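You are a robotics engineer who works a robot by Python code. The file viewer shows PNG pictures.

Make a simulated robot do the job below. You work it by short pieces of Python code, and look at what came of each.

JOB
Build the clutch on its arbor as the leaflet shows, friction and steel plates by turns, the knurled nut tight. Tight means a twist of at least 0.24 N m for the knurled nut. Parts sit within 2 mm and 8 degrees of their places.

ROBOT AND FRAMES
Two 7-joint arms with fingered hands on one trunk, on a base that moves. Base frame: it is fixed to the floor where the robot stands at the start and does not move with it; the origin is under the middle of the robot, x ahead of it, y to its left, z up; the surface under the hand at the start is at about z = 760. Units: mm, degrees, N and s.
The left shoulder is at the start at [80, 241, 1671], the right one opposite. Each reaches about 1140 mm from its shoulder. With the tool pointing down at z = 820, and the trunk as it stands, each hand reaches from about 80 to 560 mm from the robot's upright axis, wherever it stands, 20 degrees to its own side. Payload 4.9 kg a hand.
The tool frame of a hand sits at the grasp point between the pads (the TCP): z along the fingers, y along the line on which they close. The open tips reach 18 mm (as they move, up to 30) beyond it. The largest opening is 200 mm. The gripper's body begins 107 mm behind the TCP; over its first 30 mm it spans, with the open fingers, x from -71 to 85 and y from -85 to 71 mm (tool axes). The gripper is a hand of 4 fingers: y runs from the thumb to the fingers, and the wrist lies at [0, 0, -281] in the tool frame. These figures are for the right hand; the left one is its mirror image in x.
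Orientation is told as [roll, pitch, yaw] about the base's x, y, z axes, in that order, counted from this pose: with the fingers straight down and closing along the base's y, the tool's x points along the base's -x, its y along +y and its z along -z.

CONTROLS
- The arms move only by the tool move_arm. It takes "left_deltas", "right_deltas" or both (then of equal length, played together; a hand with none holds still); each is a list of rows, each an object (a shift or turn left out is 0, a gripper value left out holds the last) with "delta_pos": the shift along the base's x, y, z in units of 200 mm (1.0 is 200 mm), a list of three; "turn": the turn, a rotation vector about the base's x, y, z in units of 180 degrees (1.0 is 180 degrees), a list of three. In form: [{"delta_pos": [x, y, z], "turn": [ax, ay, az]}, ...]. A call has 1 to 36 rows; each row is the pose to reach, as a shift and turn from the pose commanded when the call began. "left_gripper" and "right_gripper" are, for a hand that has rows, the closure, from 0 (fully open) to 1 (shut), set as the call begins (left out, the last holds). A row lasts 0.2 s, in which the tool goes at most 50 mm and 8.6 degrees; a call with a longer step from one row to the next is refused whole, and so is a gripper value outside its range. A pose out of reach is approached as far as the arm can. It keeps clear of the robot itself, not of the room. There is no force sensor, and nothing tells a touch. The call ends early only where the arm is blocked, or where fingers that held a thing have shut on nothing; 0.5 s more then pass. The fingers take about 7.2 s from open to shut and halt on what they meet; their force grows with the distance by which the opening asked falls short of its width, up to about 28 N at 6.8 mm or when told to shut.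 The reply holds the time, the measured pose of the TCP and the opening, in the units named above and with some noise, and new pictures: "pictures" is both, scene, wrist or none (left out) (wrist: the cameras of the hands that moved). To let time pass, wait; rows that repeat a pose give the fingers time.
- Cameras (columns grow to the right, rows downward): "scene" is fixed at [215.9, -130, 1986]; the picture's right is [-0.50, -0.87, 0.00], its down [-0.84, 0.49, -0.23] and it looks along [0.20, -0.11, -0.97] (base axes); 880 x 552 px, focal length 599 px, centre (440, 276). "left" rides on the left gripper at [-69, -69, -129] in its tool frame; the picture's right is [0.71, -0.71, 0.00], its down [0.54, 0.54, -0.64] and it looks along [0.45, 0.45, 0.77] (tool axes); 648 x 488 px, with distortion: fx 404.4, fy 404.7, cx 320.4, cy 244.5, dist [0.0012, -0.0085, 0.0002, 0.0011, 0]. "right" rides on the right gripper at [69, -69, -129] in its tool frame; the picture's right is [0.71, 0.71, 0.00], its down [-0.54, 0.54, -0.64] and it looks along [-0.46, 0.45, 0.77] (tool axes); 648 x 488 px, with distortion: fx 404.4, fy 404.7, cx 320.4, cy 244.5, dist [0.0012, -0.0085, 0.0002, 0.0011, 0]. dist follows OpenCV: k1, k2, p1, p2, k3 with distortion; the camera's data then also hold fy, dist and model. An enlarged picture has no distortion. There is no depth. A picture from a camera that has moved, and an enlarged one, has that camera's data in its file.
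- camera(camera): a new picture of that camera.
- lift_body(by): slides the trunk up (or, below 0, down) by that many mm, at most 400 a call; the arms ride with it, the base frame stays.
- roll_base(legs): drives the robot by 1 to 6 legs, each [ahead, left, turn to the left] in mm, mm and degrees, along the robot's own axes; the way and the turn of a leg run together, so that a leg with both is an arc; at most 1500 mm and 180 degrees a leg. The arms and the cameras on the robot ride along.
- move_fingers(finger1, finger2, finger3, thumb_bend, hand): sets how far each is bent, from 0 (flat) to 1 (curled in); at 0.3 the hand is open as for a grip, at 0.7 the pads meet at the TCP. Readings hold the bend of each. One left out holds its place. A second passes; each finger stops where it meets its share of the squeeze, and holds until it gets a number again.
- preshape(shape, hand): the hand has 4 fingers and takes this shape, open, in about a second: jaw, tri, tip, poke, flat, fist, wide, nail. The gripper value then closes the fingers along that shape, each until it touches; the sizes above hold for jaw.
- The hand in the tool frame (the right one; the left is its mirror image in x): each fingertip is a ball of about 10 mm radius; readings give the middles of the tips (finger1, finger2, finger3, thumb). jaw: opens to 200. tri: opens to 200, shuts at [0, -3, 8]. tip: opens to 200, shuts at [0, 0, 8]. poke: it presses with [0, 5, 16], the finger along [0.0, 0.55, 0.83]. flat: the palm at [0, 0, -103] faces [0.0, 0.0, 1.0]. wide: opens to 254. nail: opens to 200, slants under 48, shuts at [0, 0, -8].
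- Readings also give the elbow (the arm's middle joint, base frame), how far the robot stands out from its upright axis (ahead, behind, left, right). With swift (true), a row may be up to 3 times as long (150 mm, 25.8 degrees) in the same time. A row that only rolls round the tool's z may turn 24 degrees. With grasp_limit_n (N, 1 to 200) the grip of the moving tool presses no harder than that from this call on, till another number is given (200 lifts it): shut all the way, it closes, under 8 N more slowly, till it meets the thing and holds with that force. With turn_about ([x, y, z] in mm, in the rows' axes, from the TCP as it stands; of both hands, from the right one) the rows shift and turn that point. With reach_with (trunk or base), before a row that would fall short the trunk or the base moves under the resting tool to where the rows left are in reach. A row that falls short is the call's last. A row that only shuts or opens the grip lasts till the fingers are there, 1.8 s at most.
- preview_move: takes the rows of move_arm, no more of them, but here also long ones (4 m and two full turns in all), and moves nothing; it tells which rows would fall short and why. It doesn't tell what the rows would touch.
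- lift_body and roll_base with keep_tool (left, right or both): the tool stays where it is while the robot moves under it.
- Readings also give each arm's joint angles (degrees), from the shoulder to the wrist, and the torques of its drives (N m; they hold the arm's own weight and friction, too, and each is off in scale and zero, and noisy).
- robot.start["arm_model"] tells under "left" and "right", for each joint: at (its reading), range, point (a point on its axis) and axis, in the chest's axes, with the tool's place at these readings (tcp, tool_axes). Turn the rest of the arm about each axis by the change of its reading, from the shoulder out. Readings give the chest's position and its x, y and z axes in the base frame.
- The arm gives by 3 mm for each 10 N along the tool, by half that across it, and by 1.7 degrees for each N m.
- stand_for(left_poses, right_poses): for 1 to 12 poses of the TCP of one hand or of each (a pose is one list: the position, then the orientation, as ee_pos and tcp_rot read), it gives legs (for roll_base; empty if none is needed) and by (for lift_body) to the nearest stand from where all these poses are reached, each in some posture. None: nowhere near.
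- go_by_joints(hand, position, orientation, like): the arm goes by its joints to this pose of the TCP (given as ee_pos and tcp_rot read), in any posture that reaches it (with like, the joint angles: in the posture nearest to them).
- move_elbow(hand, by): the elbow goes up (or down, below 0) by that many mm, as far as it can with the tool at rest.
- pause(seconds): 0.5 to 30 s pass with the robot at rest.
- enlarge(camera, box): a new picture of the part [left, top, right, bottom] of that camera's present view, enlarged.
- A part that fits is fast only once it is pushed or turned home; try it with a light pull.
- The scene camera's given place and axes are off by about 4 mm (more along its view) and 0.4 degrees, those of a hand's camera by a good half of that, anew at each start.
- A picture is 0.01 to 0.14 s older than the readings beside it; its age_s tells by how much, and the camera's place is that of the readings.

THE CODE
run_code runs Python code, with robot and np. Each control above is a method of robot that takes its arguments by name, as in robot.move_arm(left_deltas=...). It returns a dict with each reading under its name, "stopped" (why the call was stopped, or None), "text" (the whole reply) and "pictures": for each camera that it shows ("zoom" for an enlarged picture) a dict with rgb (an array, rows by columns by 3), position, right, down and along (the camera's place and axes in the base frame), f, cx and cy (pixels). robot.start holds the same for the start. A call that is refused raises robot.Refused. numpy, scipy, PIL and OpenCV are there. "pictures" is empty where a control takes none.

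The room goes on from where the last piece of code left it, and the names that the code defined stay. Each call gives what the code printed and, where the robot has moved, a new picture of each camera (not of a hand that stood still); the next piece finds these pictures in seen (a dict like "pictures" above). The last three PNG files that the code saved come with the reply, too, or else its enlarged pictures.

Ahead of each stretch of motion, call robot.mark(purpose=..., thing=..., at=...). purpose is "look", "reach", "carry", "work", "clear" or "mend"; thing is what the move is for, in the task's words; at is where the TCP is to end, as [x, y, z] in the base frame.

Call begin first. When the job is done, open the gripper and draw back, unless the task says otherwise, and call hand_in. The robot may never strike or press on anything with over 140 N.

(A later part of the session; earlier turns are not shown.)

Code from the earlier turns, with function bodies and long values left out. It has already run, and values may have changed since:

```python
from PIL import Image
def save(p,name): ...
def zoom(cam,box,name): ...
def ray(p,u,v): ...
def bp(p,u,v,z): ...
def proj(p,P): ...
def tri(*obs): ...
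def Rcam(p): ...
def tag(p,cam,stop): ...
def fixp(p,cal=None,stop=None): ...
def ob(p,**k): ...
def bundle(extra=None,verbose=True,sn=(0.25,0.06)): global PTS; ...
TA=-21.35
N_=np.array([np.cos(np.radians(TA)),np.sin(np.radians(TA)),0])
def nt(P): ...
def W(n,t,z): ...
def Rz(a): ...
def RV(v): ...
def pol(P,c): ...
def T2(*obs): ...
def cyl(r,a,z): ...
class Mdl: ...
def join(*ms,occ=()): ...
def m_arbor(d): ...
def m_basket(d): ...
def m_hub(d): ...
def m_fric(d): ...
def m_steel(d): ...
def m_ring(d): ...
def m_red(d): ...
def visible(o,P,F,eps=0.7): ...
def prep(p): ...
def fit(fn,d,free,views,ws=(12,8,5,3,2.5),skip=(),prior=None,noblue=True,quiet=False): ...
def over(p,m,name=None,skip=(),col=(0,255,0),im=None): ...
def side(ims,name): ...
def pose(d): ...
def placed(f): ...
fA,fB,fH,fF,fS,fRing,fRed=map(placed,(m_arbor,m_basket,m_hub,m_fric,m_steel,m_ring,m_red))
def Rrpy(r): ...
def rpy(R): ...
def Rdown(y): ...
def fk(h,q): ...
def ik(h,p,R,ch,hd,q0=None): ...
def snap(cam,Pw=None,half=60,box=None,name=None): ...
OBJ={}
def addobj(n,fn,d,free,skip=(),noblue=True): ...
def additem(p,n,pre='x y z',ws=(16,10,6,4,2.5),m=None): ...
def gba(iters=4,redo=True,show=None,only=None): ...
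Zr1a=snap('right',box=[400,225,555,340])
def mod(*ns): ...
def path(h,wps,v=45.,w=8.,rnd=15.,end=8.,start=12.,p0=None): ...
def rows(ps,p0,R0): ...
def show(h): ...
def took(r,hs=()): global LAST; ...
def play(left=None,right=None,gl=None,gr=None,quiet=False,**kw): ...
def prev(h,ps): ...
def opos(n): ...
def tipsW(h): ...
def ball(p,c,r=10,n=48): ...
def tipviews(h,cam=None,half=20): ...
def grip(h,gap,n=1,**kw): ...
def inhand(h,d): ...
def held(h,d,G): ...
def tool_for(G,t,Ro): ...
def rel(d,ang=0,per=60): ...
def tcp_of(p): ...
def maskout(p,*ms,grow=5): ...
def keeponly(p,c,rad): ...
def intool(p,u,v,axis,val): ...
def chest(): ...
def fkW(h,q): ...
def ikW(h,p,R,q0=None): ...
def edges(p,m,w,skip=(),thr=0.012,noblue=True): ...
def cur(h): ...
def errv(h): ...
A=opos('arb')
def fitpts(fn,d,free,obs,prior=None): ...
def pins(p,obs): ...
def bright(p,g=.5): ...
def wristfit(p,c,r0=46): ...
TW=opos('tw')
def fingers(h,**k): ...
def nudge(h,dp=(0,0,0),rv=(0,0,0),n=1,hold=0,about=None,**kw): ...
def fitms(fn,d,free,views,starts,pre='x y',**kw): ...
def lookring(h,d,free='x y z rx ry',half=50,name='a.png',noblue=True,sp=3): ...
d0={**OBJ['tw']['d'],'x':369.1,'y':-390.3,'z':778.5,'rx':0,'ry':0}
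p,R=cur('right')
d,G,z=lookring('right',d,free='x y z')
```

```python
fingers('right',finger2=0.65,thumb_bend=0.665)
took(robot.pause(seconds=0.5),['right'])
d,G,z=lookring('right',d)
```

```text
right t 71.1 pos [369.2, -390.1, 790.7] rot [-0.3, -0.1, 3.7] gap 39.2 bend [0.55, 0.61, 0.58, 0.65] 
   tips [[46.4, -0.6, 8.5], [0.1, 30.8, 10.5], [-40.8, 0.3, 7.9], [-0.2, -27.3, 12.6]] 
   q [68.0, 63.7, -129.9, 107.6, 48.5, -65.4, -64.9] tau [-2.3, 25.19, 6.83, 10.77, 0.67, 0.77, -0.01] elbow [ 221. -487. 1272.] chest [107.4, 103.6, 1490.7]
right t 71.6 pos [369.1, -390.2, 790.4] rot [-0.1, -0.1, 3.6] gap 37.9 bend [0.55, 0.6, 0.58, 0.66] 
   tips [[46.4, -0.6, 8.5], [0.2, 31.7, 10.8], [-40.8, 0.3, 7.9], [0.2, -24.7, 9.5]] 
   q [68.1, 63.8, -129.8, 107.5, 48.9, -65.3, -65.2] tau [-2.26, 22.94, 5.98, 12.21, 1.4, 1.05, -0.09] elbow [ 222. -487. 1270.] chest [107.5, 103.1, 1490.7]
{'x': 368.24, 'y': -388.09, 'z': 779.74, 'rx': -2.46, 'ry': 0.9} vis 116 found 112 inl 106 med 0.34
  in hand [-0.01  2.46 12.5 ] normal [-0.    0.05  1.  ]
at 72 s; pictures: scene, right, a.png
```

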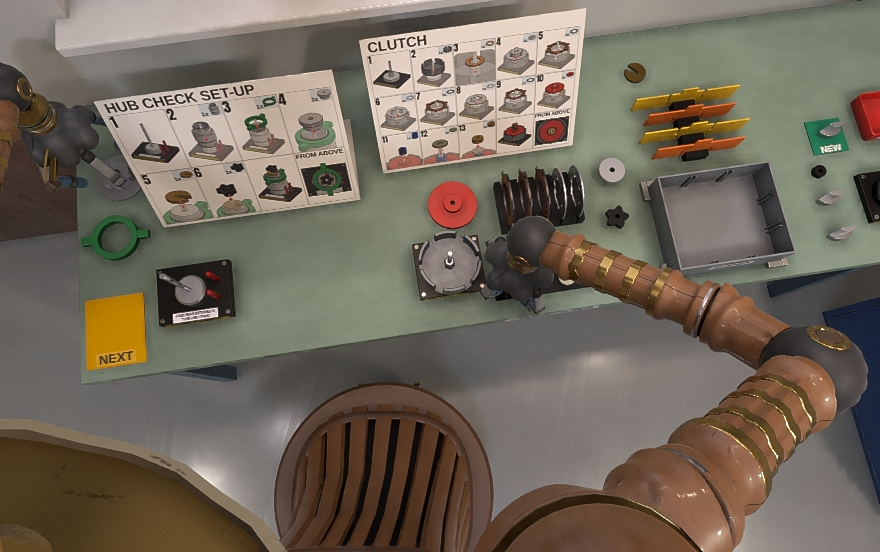

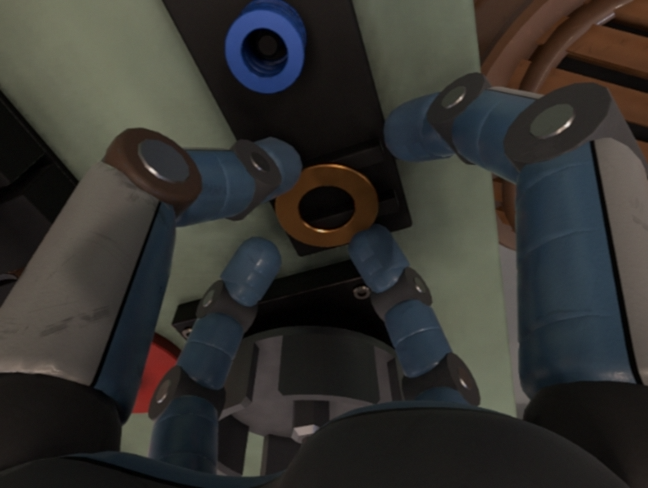

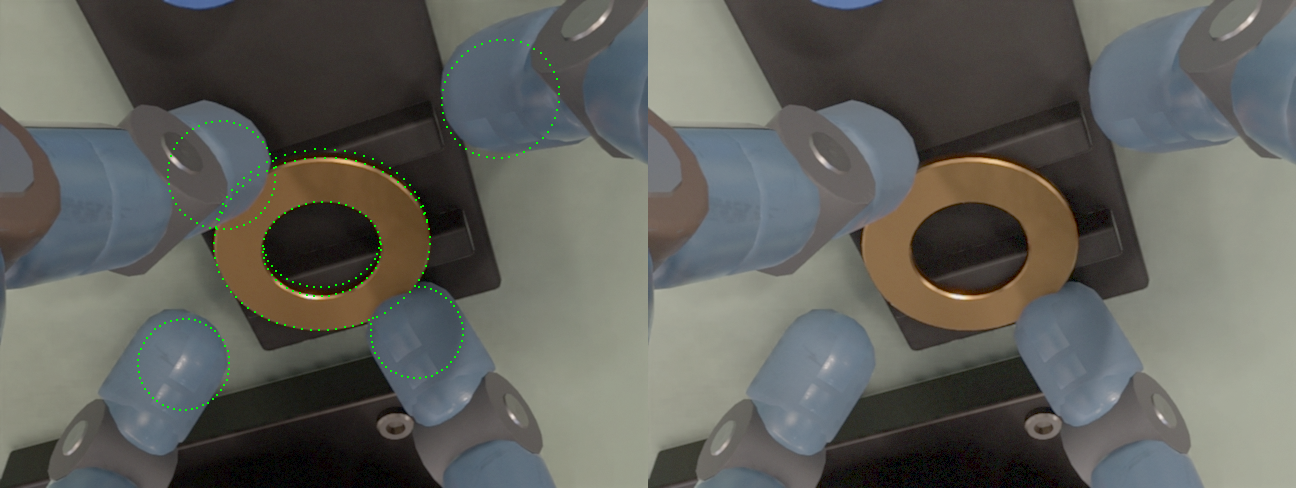

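```python
robot.mark(purpose='carry',thing='thrust washer',at=[float(A[0]),float(A[1]),832])
nudge('right',[0,0,12],n=5,hold=1)
d,G,z=lookring('right',held('right',d,G))
```

```text
TEXT ["right joints allow a turn about the tool's z of: [280.0, -130.0]"]
right t 73.1 pos [368.9, -386.9, 799.6] rot [0.1, -0.1, 3.7] gap 33.3 bend [0.55, 0.61, 0.58, 0.67] 
   tips [[46.4, -0.6, 8.5], [0.7, 30.7, 10.7], [-40.8, 0.3, 7.9], [0.2, -10.3, 2.2]] 
   q [68.2, 64.4, -129.5, 108.9, 49.2, -66.0, -64.7] tau [-0.06, 29.82, 9.05, 9.6, -0.21, 0.25, -0.03] elbow [ 222. -491. 1273.] chest [107.8, 103.5, 1490.6]
{'x': 367.96, 'y': -386.25, 'z': 789.29, 'rx': 2.94, 'ry': 1.45} vis 96 found 56 inl 38 med 0.50
  in hand [-0.73  1.76 12.1 ] normal [0.04 0.01 1.  ]
at 73 s; pictures: scene, right, a.png
```

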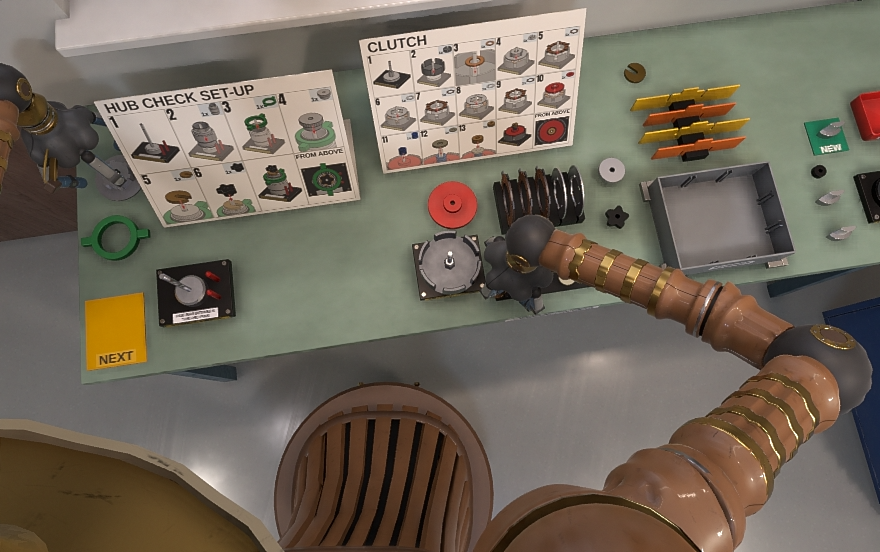

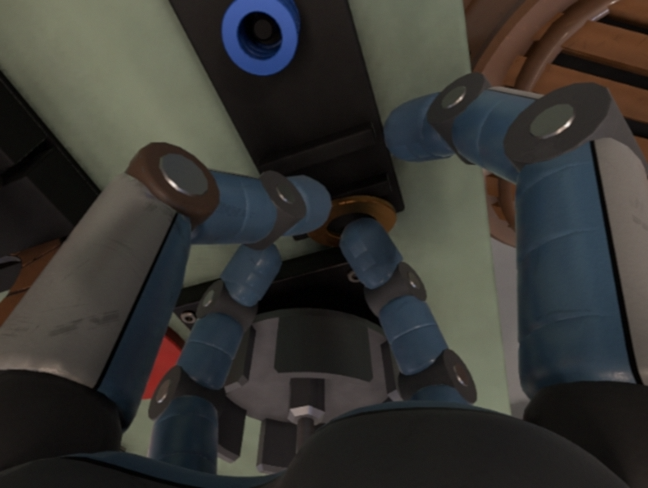

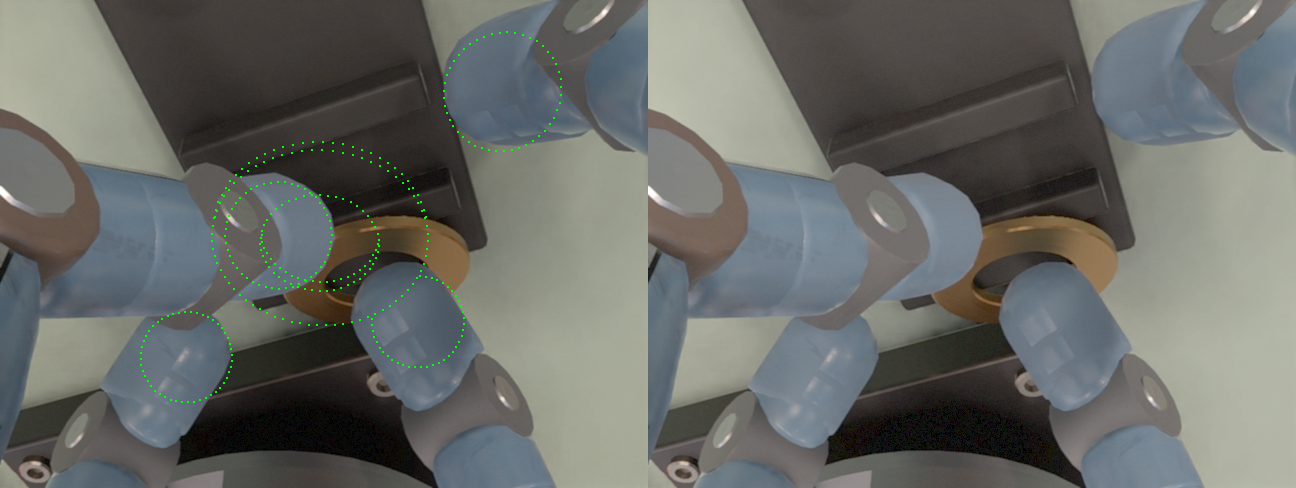

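```python
z=snap('right',TW+W(-2,28,-8),36);zs=snap('scene',TW+W(0,25,0),60)
side([bright(z,.5),bright(zs,.7)],'a.png')
Zw=z
```

```text
at 73 s; pictures: a.png
```

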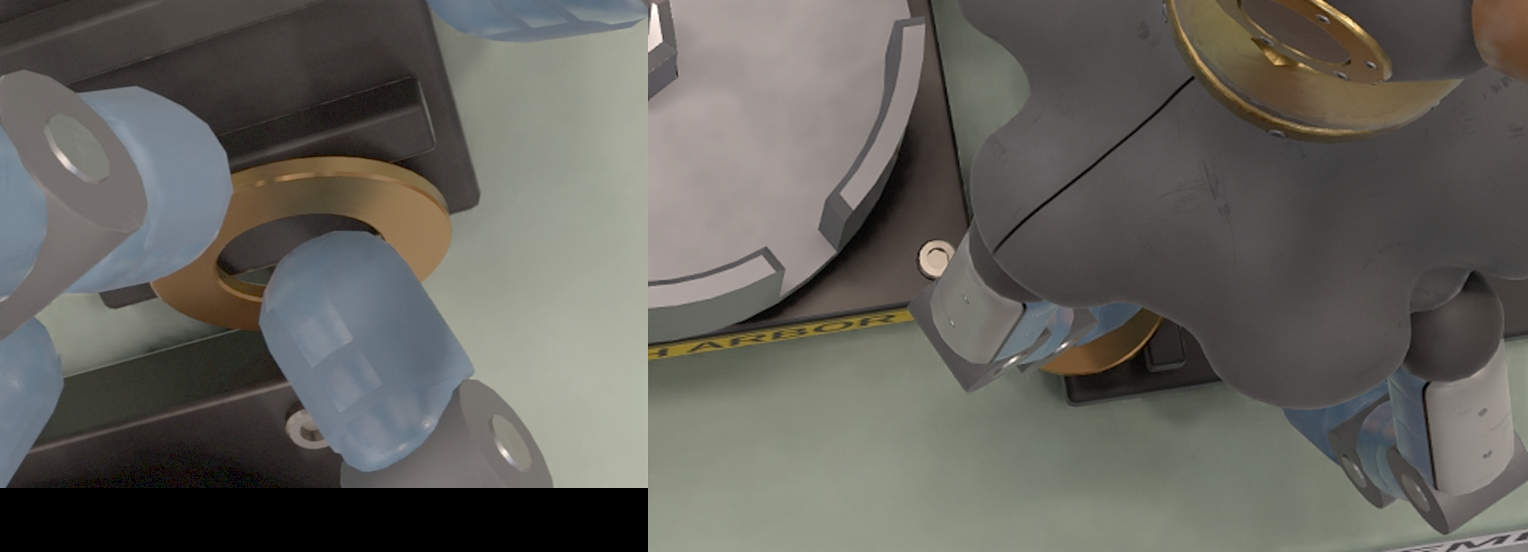

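```python
c=TW+W(3,26,-4);rv=-N_*19
d0={**OBJ['tw']['d'],'x':c[0],'y':c[1],'z':c[2],'rx':rv[0],'ry':rv[1]}
d=fitpts(fRing,d0,'x y z rx ry',[(Zw,'out',[(250,181),(330,168),(410,182),(451,232),(425,277),(153,283),(190,319),(250,330)]),(Zw,'in',[(217,265),(250,228),(320,213),(383,237),(250,300)]),(zs,'out',[(420,374),(460,368),(495,343),(390,368)])])
d=fit(fRing,d,'x y z rx ry',[Zw],skip=('inb',),ws=(4,2.5));print(nt(pose(d)[1]-TW),nt(pose(d)[0][:,2]))
m=fRing(d);print(nt(m.P-TW).min(0),nt(m.P-TW).max(0));print(nt(tipsW('right')-TW));print(nt(cur('right')[0]-TW))
side([over(Zw,m,im=bright(Zw)),over(zs,m)],'a.png');dW=d
```

```text
pts rms 1.09
{'x': 371.59, 'y': -361.66, 'z': 773.62, 'rx': -20.15, 'ry': 9.83} vis 110 found 93 inl 78 med 0.43
[ 1.52 26.26 -3.94] [0.03 0.38 0.92]
[-20.62   4.72 -15.12] [23.57 46.65  4.48]
[[-34.6  -20.07  15.21]
 [ -6.45  27.64  13.17]
 [ 44.01  17.66  16.03]
 [ 11.35  -9.32  21.61]]
[ 7.16  0.1  23.83]
at 73 s; pictures: a.png
```

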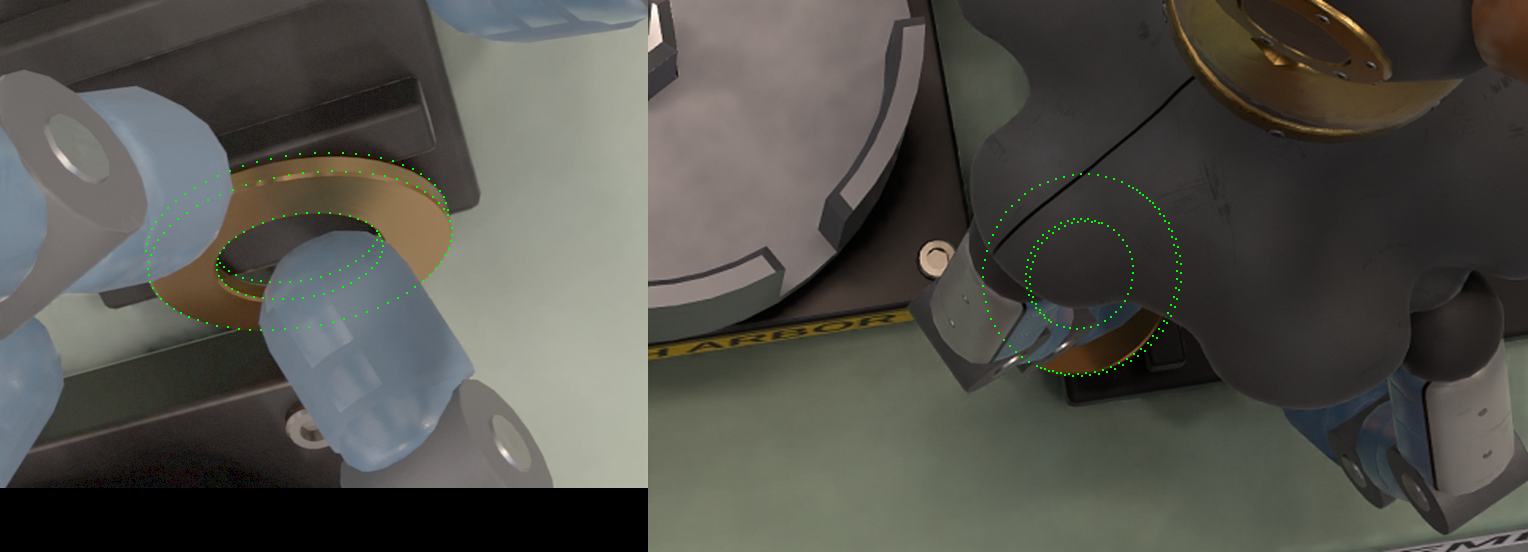

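```python
def addbox(m,lo,hi,g,n=10,foot=True):
    V=np.array([[lo[0],lo[1],hi[2]],[hi[0],lo[1],hi[2]],[hi[0],hi[1],hi[2]],[lo[0],hi[1],hi[2]]],float);V0=V.copy();V0[:,2]=lo[2]
    m.loop(V,n,g)
    if foot: m.loop(V0,n,g+'0')
    m.strip(V,V0,True);m.strip(V[:2],V[:1:-1])
Zrl=snap('right',TW+W(-8,-5,-6),30)
side([bright(Zrl,.4)],'a.png')
im=bright(Zr1a,.4).crop((385,265,585,445)).resize((1000,900),Image.LANCZOS);im.save('b.png')
```

```text
at 73 s; pictures: a.png, b.png
```

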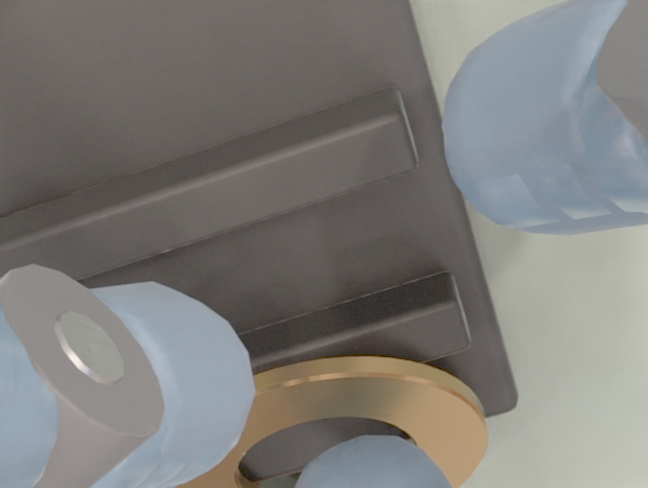

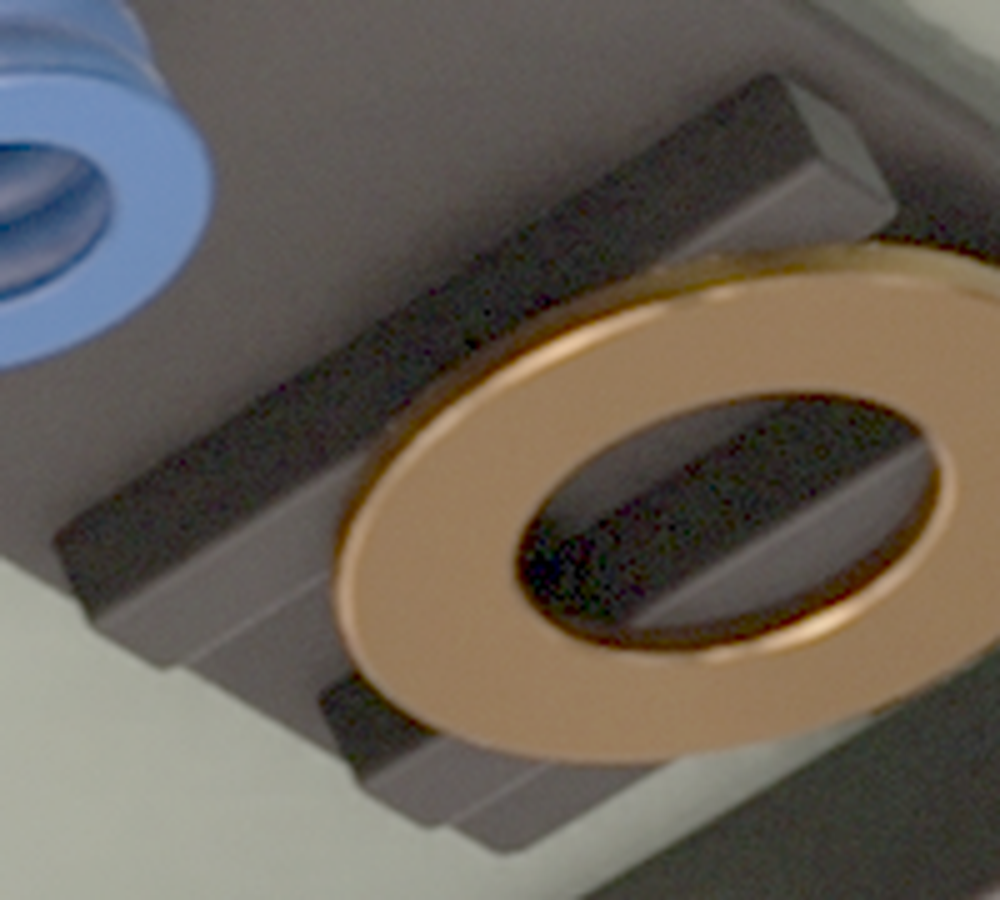

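```python
robot.mark(purpose='mend',thing='thrust washer',at=[float(x) for x in TW+W(15,-35,20)])
OBJ['tw']['d']['h']=2.5
fingers('right',finger1=0.51)
p,R=cur('right')
def f2at(n,t,z): return p+W(n+6.45,t-27.64,z-12.1)
wp=[(f2at(1.5,28.5,10),R,4),(f2at(1.5,28,4.5),R,3),(f2at(1.5,23.5,5),R,3),(f2at(1.5,19,9.2),R,3),(f2at(1.5,14.5,10.6),R,3),(f2at(1.5,12,10.6),R,3)]
play(right=path('right',wp,rnd=1,start=5,end=4))
c=TW+W(1.5,17,1);rv=-N_*23
d,G,z=lookring('right',{**OBJ['tw']['d'],'x':c[0],'y':c[1],'z':c[2],'rx':rv[0],'ry':rv[1]},half=40);print(nt(pose(d)[1]-TW));print(nt(tipsW('right')-TW))
```

```text
right t 74.3 pos [368.9, -387.1, 799.5] rot [0.1, -0.1, 3.7] gap 41.7 bend [0.52, 0.63, 0.58, 0.84] 
   tips [[56.9, 0.5, 7.8], [1.7, 26.3, 9.3], [-40.8, 0.3, 7.9], [-0.4, -7.1, 0.4]] 
   q [68.2, 64.4, -129.5, 108.9, 49.2, -66.0, -64.7] tau [0.1, 29.43, 8.91, 10.24, -0.35, 0.21, -0.01] elbow [ 222. -491. 1273.] chest [107.8, 103.4, 1490.6]
TEXT ["right joints allow a turn about the tool's z of: [280.0, -120.0]"]
right t 76.6 pos [369.4, -404.1, 799.1] rot [0.1, -0.1, 3.7] gap 43.0 bend [0.51, 0.64, 0.58, 0.69] 
   tips [[57.8, 0.6, 7.4], [0.3, 22.9, 9.4], [-40.8, 0.3, 7.9], [-0.4, -7.1, 0.4]] 
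   q [68.5, 65.1, -129.0, 107.4, 50.7, -64.9, -66.9] tau [0.62, 31.0, 8.85, 9.12, -0.26, 0.29, -0.01] elbow [ 222. -491. 1276.] chest [107.7, 103.4, 1490.6]
   rows 10 miss [ 0.63  0.96 -0.97] [-0.01  0.05  0.11]
{'x': 375.13, 'y': -362.34, 'z': 767.71, 'rx': -11.59, 'ry': 5.98} vis 70 found 40 inl 27 med 0.48
  in hand [-8.22 41.76 31.25] normal [0.02 0.22 0.97]
[ 5.06 26.91 -9.84]
[[-37.22 -38.45  13.85]
 [  5.35   6.18  11.97]
 [ 52.16   3.2   13.51]
 [ 18.73 -20.69  20.94]]
at 77 s; pictures: scene, right, a.png
```

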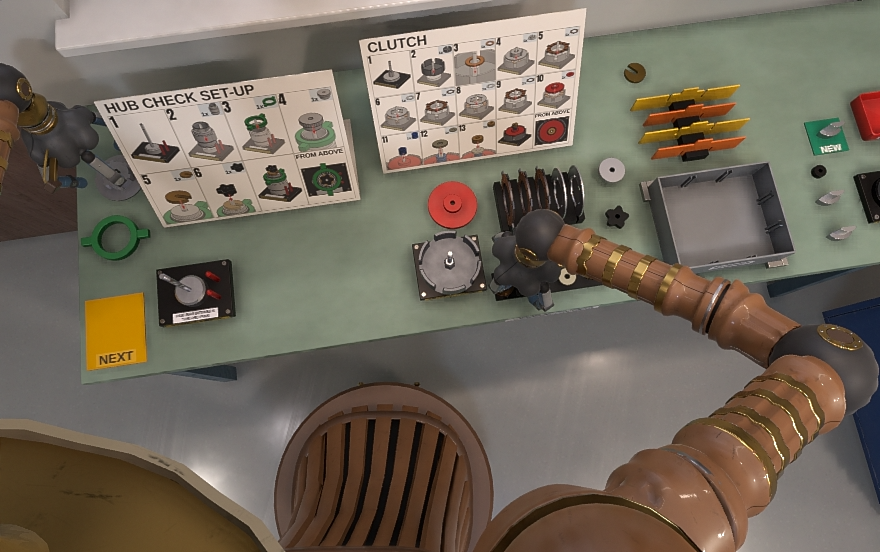

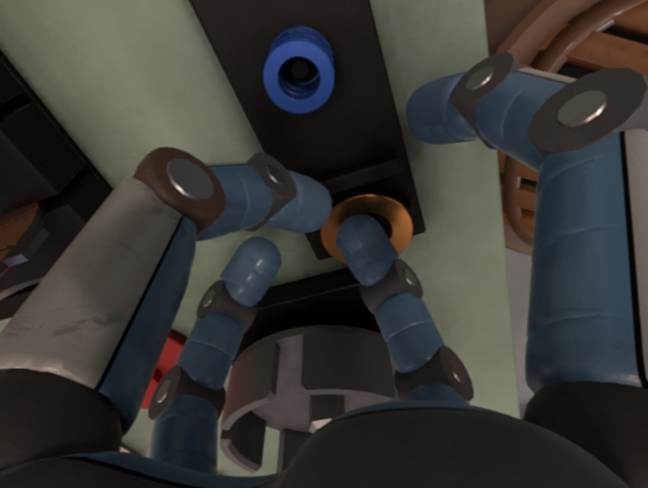

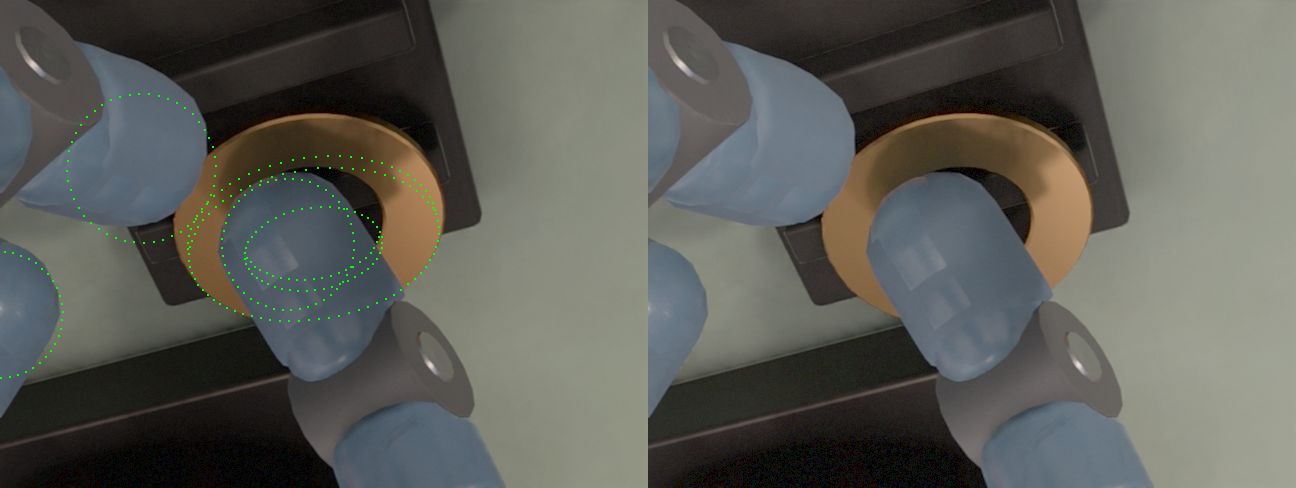

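```python
def flatW(n,t): c=TW+W(n,t,1);return {**OBJ['tw']['d'],'x':c[0],'y':c[1],'z':c[2],'rx':0,'ry':0}
d,G,z=lookring('right',flatW(2,11),half=40,name=None);w=nt(pose(d)[1]-TW);f=nt(tipsW('right')[1]-TW);print(w,f)
if d['_in']>50 and abs(w[1]-11)<4:
    p,R=cur('right');D=w[1]+2.3;dz=10.4-(f[2]-w[2])
    wp=[(p+W(0,-3,dz-.3),R,3),(p+W(0,-D*.6,dz-1.3),R,3),(p+W(0,-D,dz),R,3)]
    play(right=path('right',wp,rnd=1,start=5,end=4))
    d,G,z=lookring('right',flatW(w[0]+1,-2.3),half=40);print(nt(pose(d)[1]-TW));print(nt(tipsW('right')-TW))
```

```text
{'x': 368.67, 'y': -373.58, 'z': 776.79, 'rx': -0.14, 'ry': 0.08} vis 79 found 74 inl 63 med 0.26
  in hand [-1.04 30.99 22.14] normal [0. 0. 1.]
[ 3.14 14.1  -0.76] [ 5.35  6.18 11.97]
TEXT ["right joints allow a turn about the tool's z of: [280.0, -120.0]"]
right t 78.2 pos [365.1, -416.8, 799.8] rot [0.4, -0.1, 3.6] gap 43.0 bend [0.51, 0.6, 0.58, 0.71] 
   tips [[57.8, 0.6, 7.4], [-3.1, 30.1, 12.5], [-40.8, 0.3, 7.9], [-0.4, -7.1, 0.4]] 
   q [69.1, 65.8, -129.0, 106.4, 52.1, -63.9, -68.7] tau [3.71, 35.9, 8.49, 2.75, -1.98, -0.93, -0.11] elbow [ 215. -495. 1284.] chest [108.4, 103.4, 1489.4]
   rows 6 miss [1.23 2.73 3.57] [ 0.26 -0.   -0.2 ]
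{'x': 364.88, 'y': -388.85, 'z': 778.07, 'rx': -0.19, 'ry': 2.99} vis 82 found 46 inl 27 med 0.72
  in hand [-1.7  28.11 22.23] normal [0.05 0.02 1.  ]
[ 5.17 -1.51  0.51]
[[-37.16 -51.65  15.07]
 [  5.6    0.83  10.25]
 [ 52.36 -10.31  14.76]
 [ 18.86 -34.11  22.14]]
at 78 s; pictures: scene, right, a.png
```

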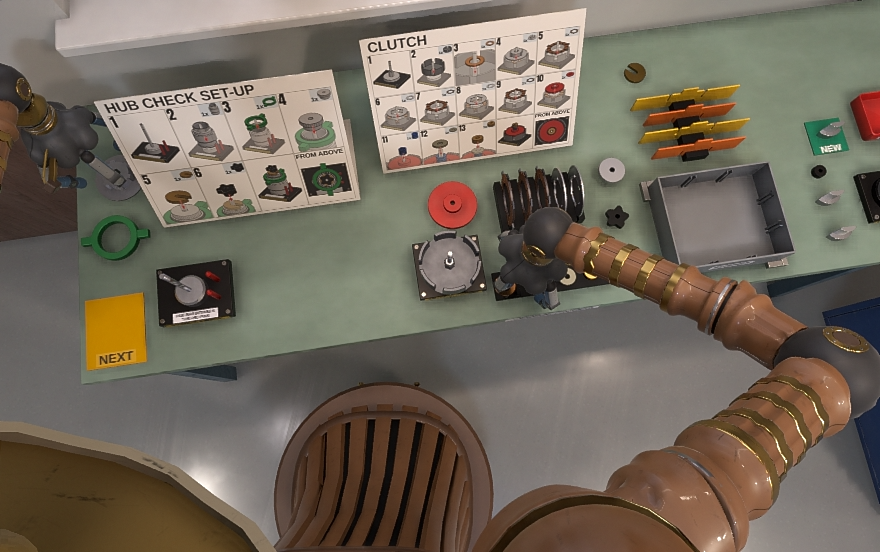

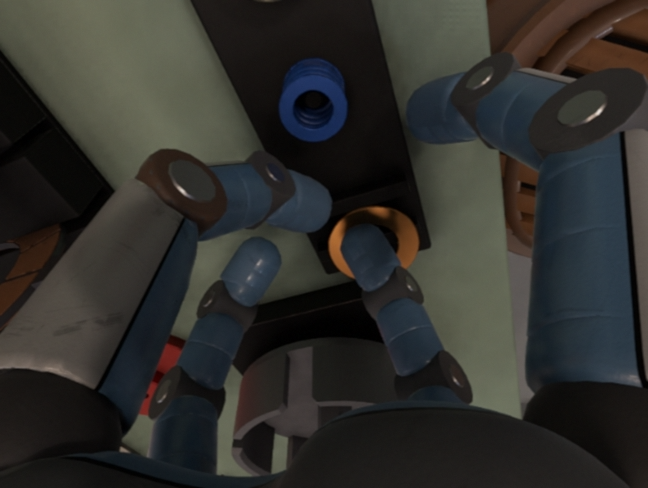

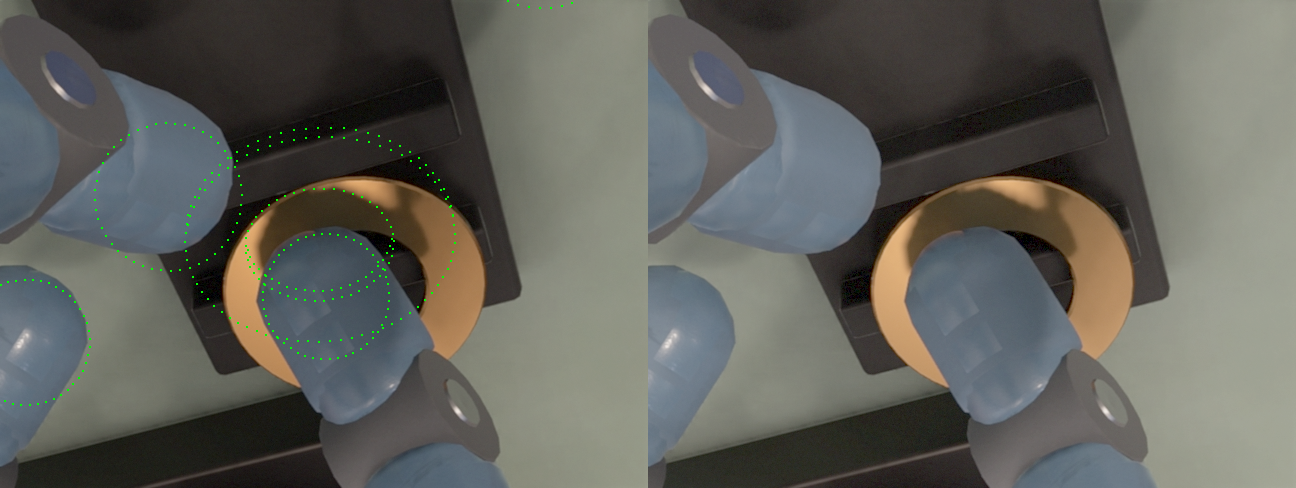

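```python
rs=[W(1,4,0),W(2,8,0.5),W(2,10.5,2),W(2,11,5),W(2,11,9)]
took(robot.move_arm(right_deltas=[dict(delta_pos=[float(x) for x in v/200]) for v in rs]),['right'])
d,G,z=lookring('right',flatW(3,11),half=40);print(nt(pose(d)[1]-TW));print(nt(tipsW('right')-TW))
```

```text
TEXT ["right joints allow a turn about the tool's z of: [280.0, -120.0]"]
right t 79.6 pos [370.4, -411.4, 806.6] rot [-0.1, 0.1, 3.8] gap 43.0 bend [0.51, 0.63, 0.58, 0.7] 
   tips [[57.8, 0.6, 7.4], [-0.1, 25.6, 10.9], [-40.8, 0.3, 7.9], [-0.4, -7.1, 0.4]] 
   q [68.2, 65.8, -128.3, 107.6, 51.6, -65.4, -67.1] tau [0.65, 31.27, 8.88, 9.69, -0.49, 0.13, 0.07] elbow [ 224. -493. 1286.] chest [108.8, 102.0, 1490.4]
{'x': 368.73, 'y': -378.65, 'z': 779.67, 'rx': 12.21, 'ry': -4.88} vis 89 found 84 inl 76 med 0.38
  in hand [ 0.52 33.56 27.93] normal [-0.   -0.23  0.97]
[5.04 9.39 2.12]
[[-32.96 -44.59  22.89]
 [  9.     2.48  19.16]
 [ 56.58  -3.29  22.07]
 [ 23.08 -27.01  29.72]]
at 80 s; pictures: scene, right, a.png
```

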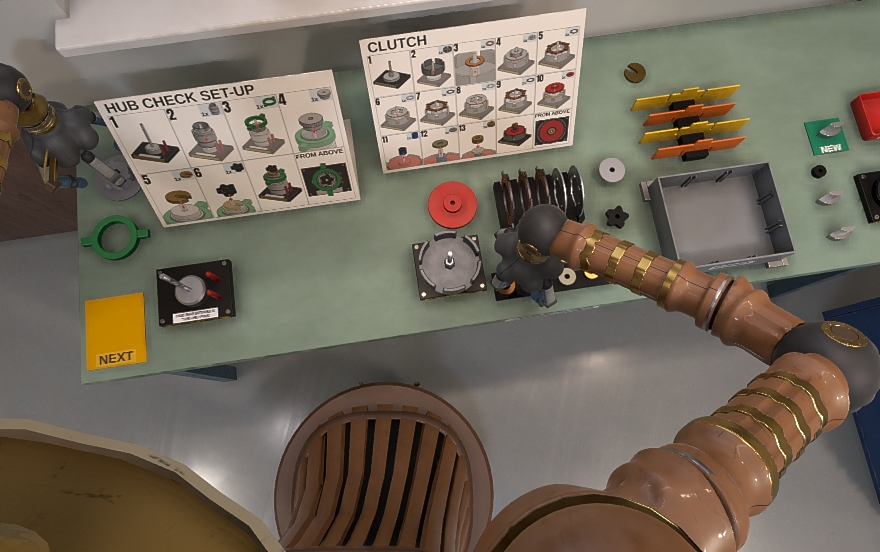

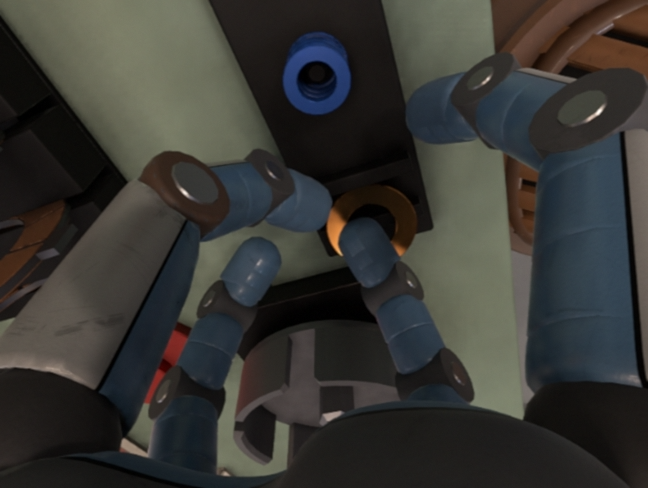

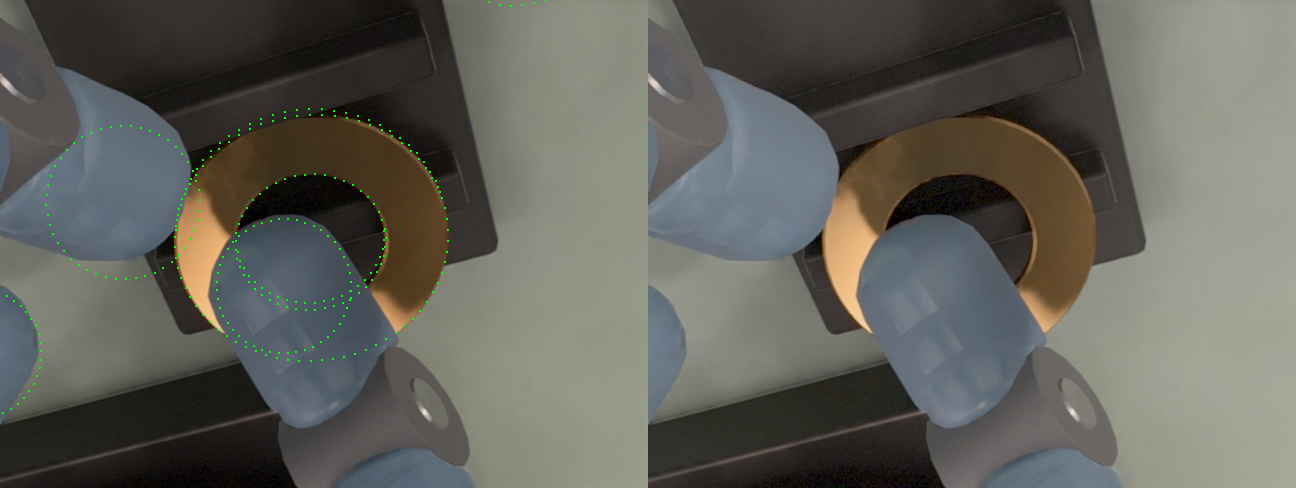

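```python
Wp=pose(d)[1];dW=d
took(robot.preshape(shape='tip',hand='right'),['right'])
Rt=Rdown(TA+20);yv=Rt[:,1]
pt=Wp*[1,1,0]+yv*(28-36+1.3)+[0,0,cur('right')[0][2]]
ps=path('right',[(pt,Rt)],v=3,start=3,end=3)
play(right=ps+[ps[-1]]*(26-len(ps)),gr=52)
d,G,z=lookring('right',dW,half=55);print(nt(pose(d)[1]-TW));print(nt(tipsW('right')-TW))
```

```text
right t 80.5 pos [370.1, -411.4, 806.6] rot [-0.1, 0.1, 3.8] gap 191.2 bend [0.11, 0.31, 0.0, 0.32] 
   tips [[137.6, 1.1, -6.1], [-0.4, 108.0, 8.9], [-142.4, 0.6, -10.6], [0.5, -107.1, 10.5]] 
   q [68.2, 65.8, -128.4, 107.6, 51.6, -65.4, -67.1] tau [0.08, 31.0, 9.34, 9.4, -0.43, 0.25, 0.01] elbow [ 224. -493. 1286.] chest [108.8, 102.2, 1490.4]
TEXT ["right joints allow a turn about the tool's z of: [270.0, -130.0]"]
right t 85.9 pos [366.9, -383.5, 807.1] rot [0.0, -0.2, -1.2] gap 52.2 bend [0.0, 0.6, 0.0, 0.59] 
   tips [[146.0, -1.1, -12.7], [0.2, 35.7, 7.9], [-145.8, 0.1, -14.1], [0.1, -35.8, 7.7]] 
   q [69.3, 63.8, -128.9, 110.1, 48.8, -67.5, -60.3] tau [-0.21, 28.95, 8.97, 10.38, -0.38, 0.19, 0.03] elbow [ 213. -492. 1271.] chest [108.7, 102.3, 1490.4]
   rows 26 miss [-2.46  0.57 -0.98] [ 0.16 -0.13  0.33]
{'x': 372.96, 'y': -378.4, 'z': 776.05, 'rx': 14.38, 'ry': -3.31} vis 120 found 88 inl 56 med 0.75
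  in hand [-6.66  6.41 30.64] normal [ 0.04 -0.25  0.97]
[ 8.89 11.16 -1.5 ]
[[-131.7   -49.07   41.47]
 [  -7.75   36.16   21.3 ]
 [ 141.5    53.43   43.52]
 [  17.19  -30.85   21.3 ]]
at 86 s; pictures: scene, right, a.png
```

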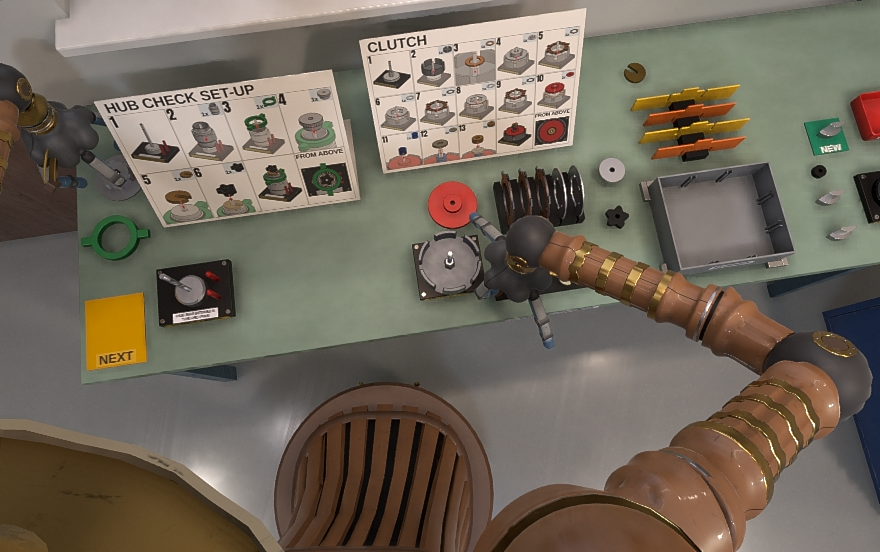

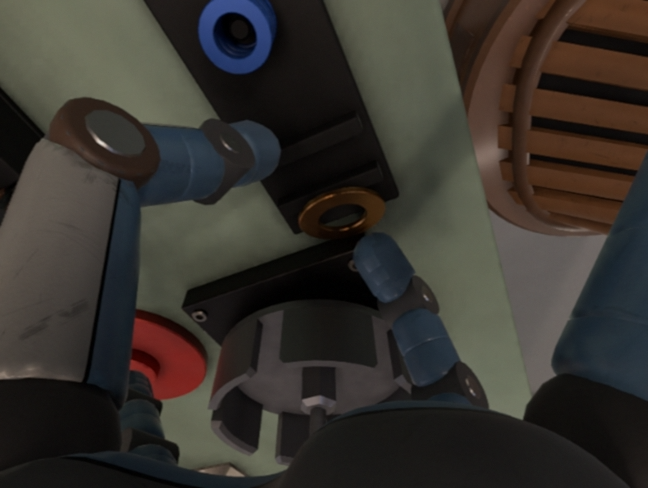

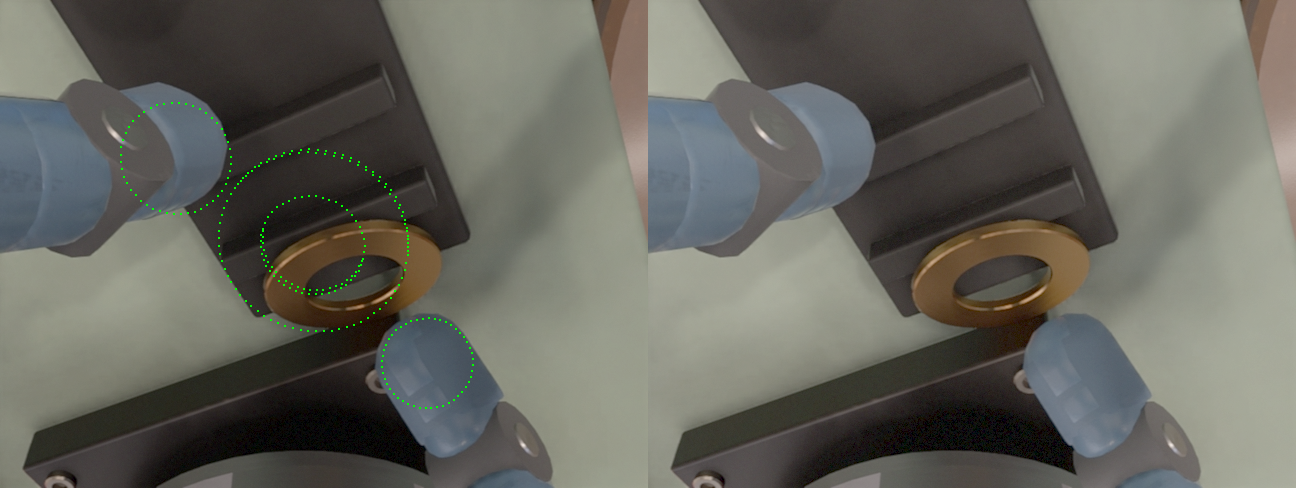

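```python
c=TW+W(3,26.3,-4.5);rv=-N_*23
d,G,z=lookring('right',{**OBJ['tw']['d'],'x':c[0],'y':c[1],'z':c[2],'rx':rv[0],'ry':rv[1]},half=36,name=None);w=nt(pose(d)[1]-TW);print(w)
zexp=-2.5-(w[1]-13.9)*.424+2.72;print('expected z',zexp)
Rt=Rdown(TA+30);ft=np.array([0,35.8,7.9]);zo=np.clip(w[2]-zexp,-.3,1.3)
def f2at(n,t,z): return TW+W(n,t,z+zo)-Rt@ft
if d['_in']>80 and abs(w[1]-26.3)<2.5:
    n0=w[0];t0=w[1]-26.3
    wp=[(f2at(n0,29+t0,14),Rt,14),(f2at(n0,28+t0,4.8),Rt,3.5),(f2at(n0,23.5+t0,5.4),Rt,3),(f2at(n0,19+t0,9.6),Rt,3),(f2at(n0,14.5+t0,10.9),Rt,3),(f2at(n0,5.5+t0,10.9),Rt,2.5)]
    play(right=path('right',wp,rnd=1,start=8,end=4))
    d,G,z=lookring('right',flatW(n0,12),half=40);print(nt(pose(d)[1]-TW));print(nt(tipsW('right')-TW))
```

```text
{'x': 375.13, 'y': -362.03, 'z': 772.45, 'rx': -22.33, 'ry': 8.73} vis 120 found 119 inl 99 med 0.36
  in hand [-8.54 22.81 34.29] normal [-0.    0.41  0.91]
[ 4.96 27.2  -5.11]
expected z -5.419088573886782
TEXT ["right joints allow a turn about the tool's z of: [290.0, -120.0]"]
right t 89.6 pos [376.3, -412.5, 796.8] rot [0.4, -0.3, 8.1] gap 54.0 bend [0.0, 0.57, 0.0, 0.59] 
   tips [[146.0, -1.1, -12.7], [-2.7, 42.3, 10.3], [-145.8, 0.1, -14.1], [0.1, -35.8, 7.7]] 
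   q [67.0, 66.1, -129.1, 105.6, 52.6, -63.0, -71.8] tau [4.92, 38.08, 8.51, 2.94, -2.26, -1.61, -0.21] elbow [ 230. -493. 1287.] chest [108.9, 104.0, 1490.5]
   rows 16 miss [3.25 5.26 0.39] [ 0.48 -0.2  -0.6 ]
{'x': 369.39, 'y': -380.37, 'z': 779.62, 'rx': -2.44, 'ry': 0.0} vis 101 found 60 inl 42 med 0.47
  in hand [ 2.46 31.68 17.67] normal [-0.02  0.04  1.  ]
[6.28 8.03 2.07]
[[-102.7   -91.26   31.53]
 [   5.56   19.75    9.55]
 [ 150.94   53.     34.28]
 [  41.45  -49.69   11.53]]
at 90 s; pictures: scene, right, a.png
```

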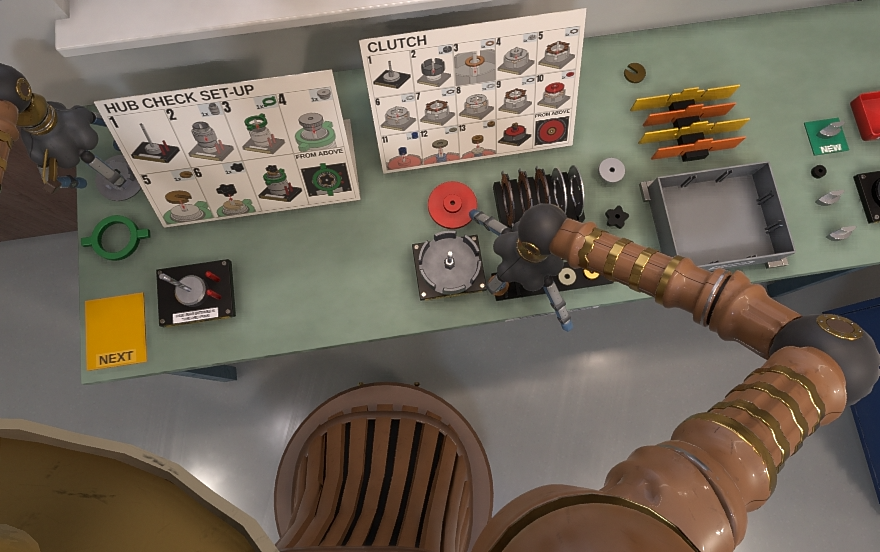

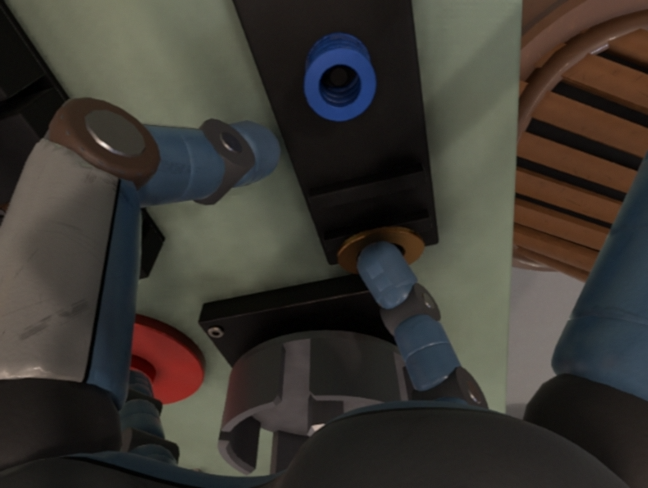

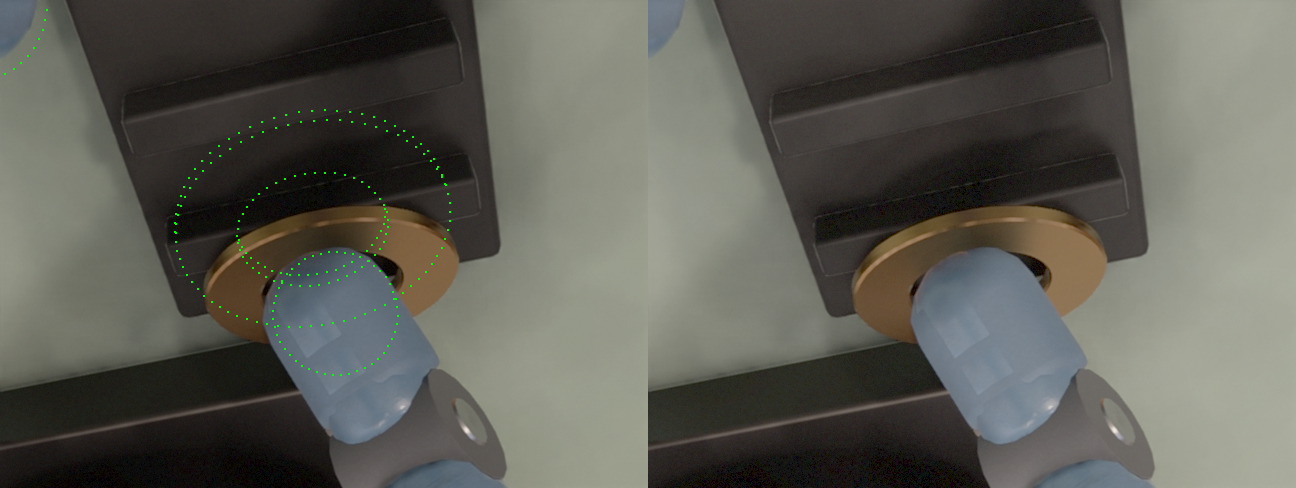

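```python
nudge('right',W(0.5,15,0),n=5,hold=1)
c=TW+W(5,24,-3.5);rv=-N_*23
d,G,z=lookring('right',{**OBJ['tw']['d'],'x':c[0],'y':c[1],'z':c[2],'rx':rv[0],'ry':rv[1]},half=36);w=nt(pose(d)[1]-TW);print(w);print(nt(tipsW('right')-TW))
```

```text
TEXT ["right joints allow a turn about the tool's z of: [290.0, -120.0]"]
right t 91.0 pos [378.2, -402.8, 795.6] rot [-0.1, 0.0, 8.2] gap 51.7 bend [0.0, 0.6, 0.0, 0.59] 
   tips [[146.0, -1.1, -12.7], [0.2, 34.5, 7.6], [-145.8, 0.1, -14.1], [0.1, -35.8, 7.7]] 
   q [66.0, 65.5, -129.0, 106.1, 51.6, -64.1, -70.3] tau [-0.23, 31.16, 8.91, 9.72, -0.32, 0.19, -0.03] elbow [ 236. -488. 1282.] chest [108.2, 103.8, 1490.0]
{'x': 375.87, 'y': -365.07, 'z': 769.88, 'rx': -21.26, 'ry': 8.99} vis 96 found 55 inl 34 med 0.59
  in hand [-2.66 36.9  26.93] normal [0.01 0.39 0.92]
[ 6.75 24.63 -7.67]
[[-103.31  -82.22   32.13]
 [   5.5    21.12   11.66]
 [ 149.33   63.81   33.11]
 [  40.51  -39.83   11.48]]
at 91 s; pictures: scene, right, a.png
```

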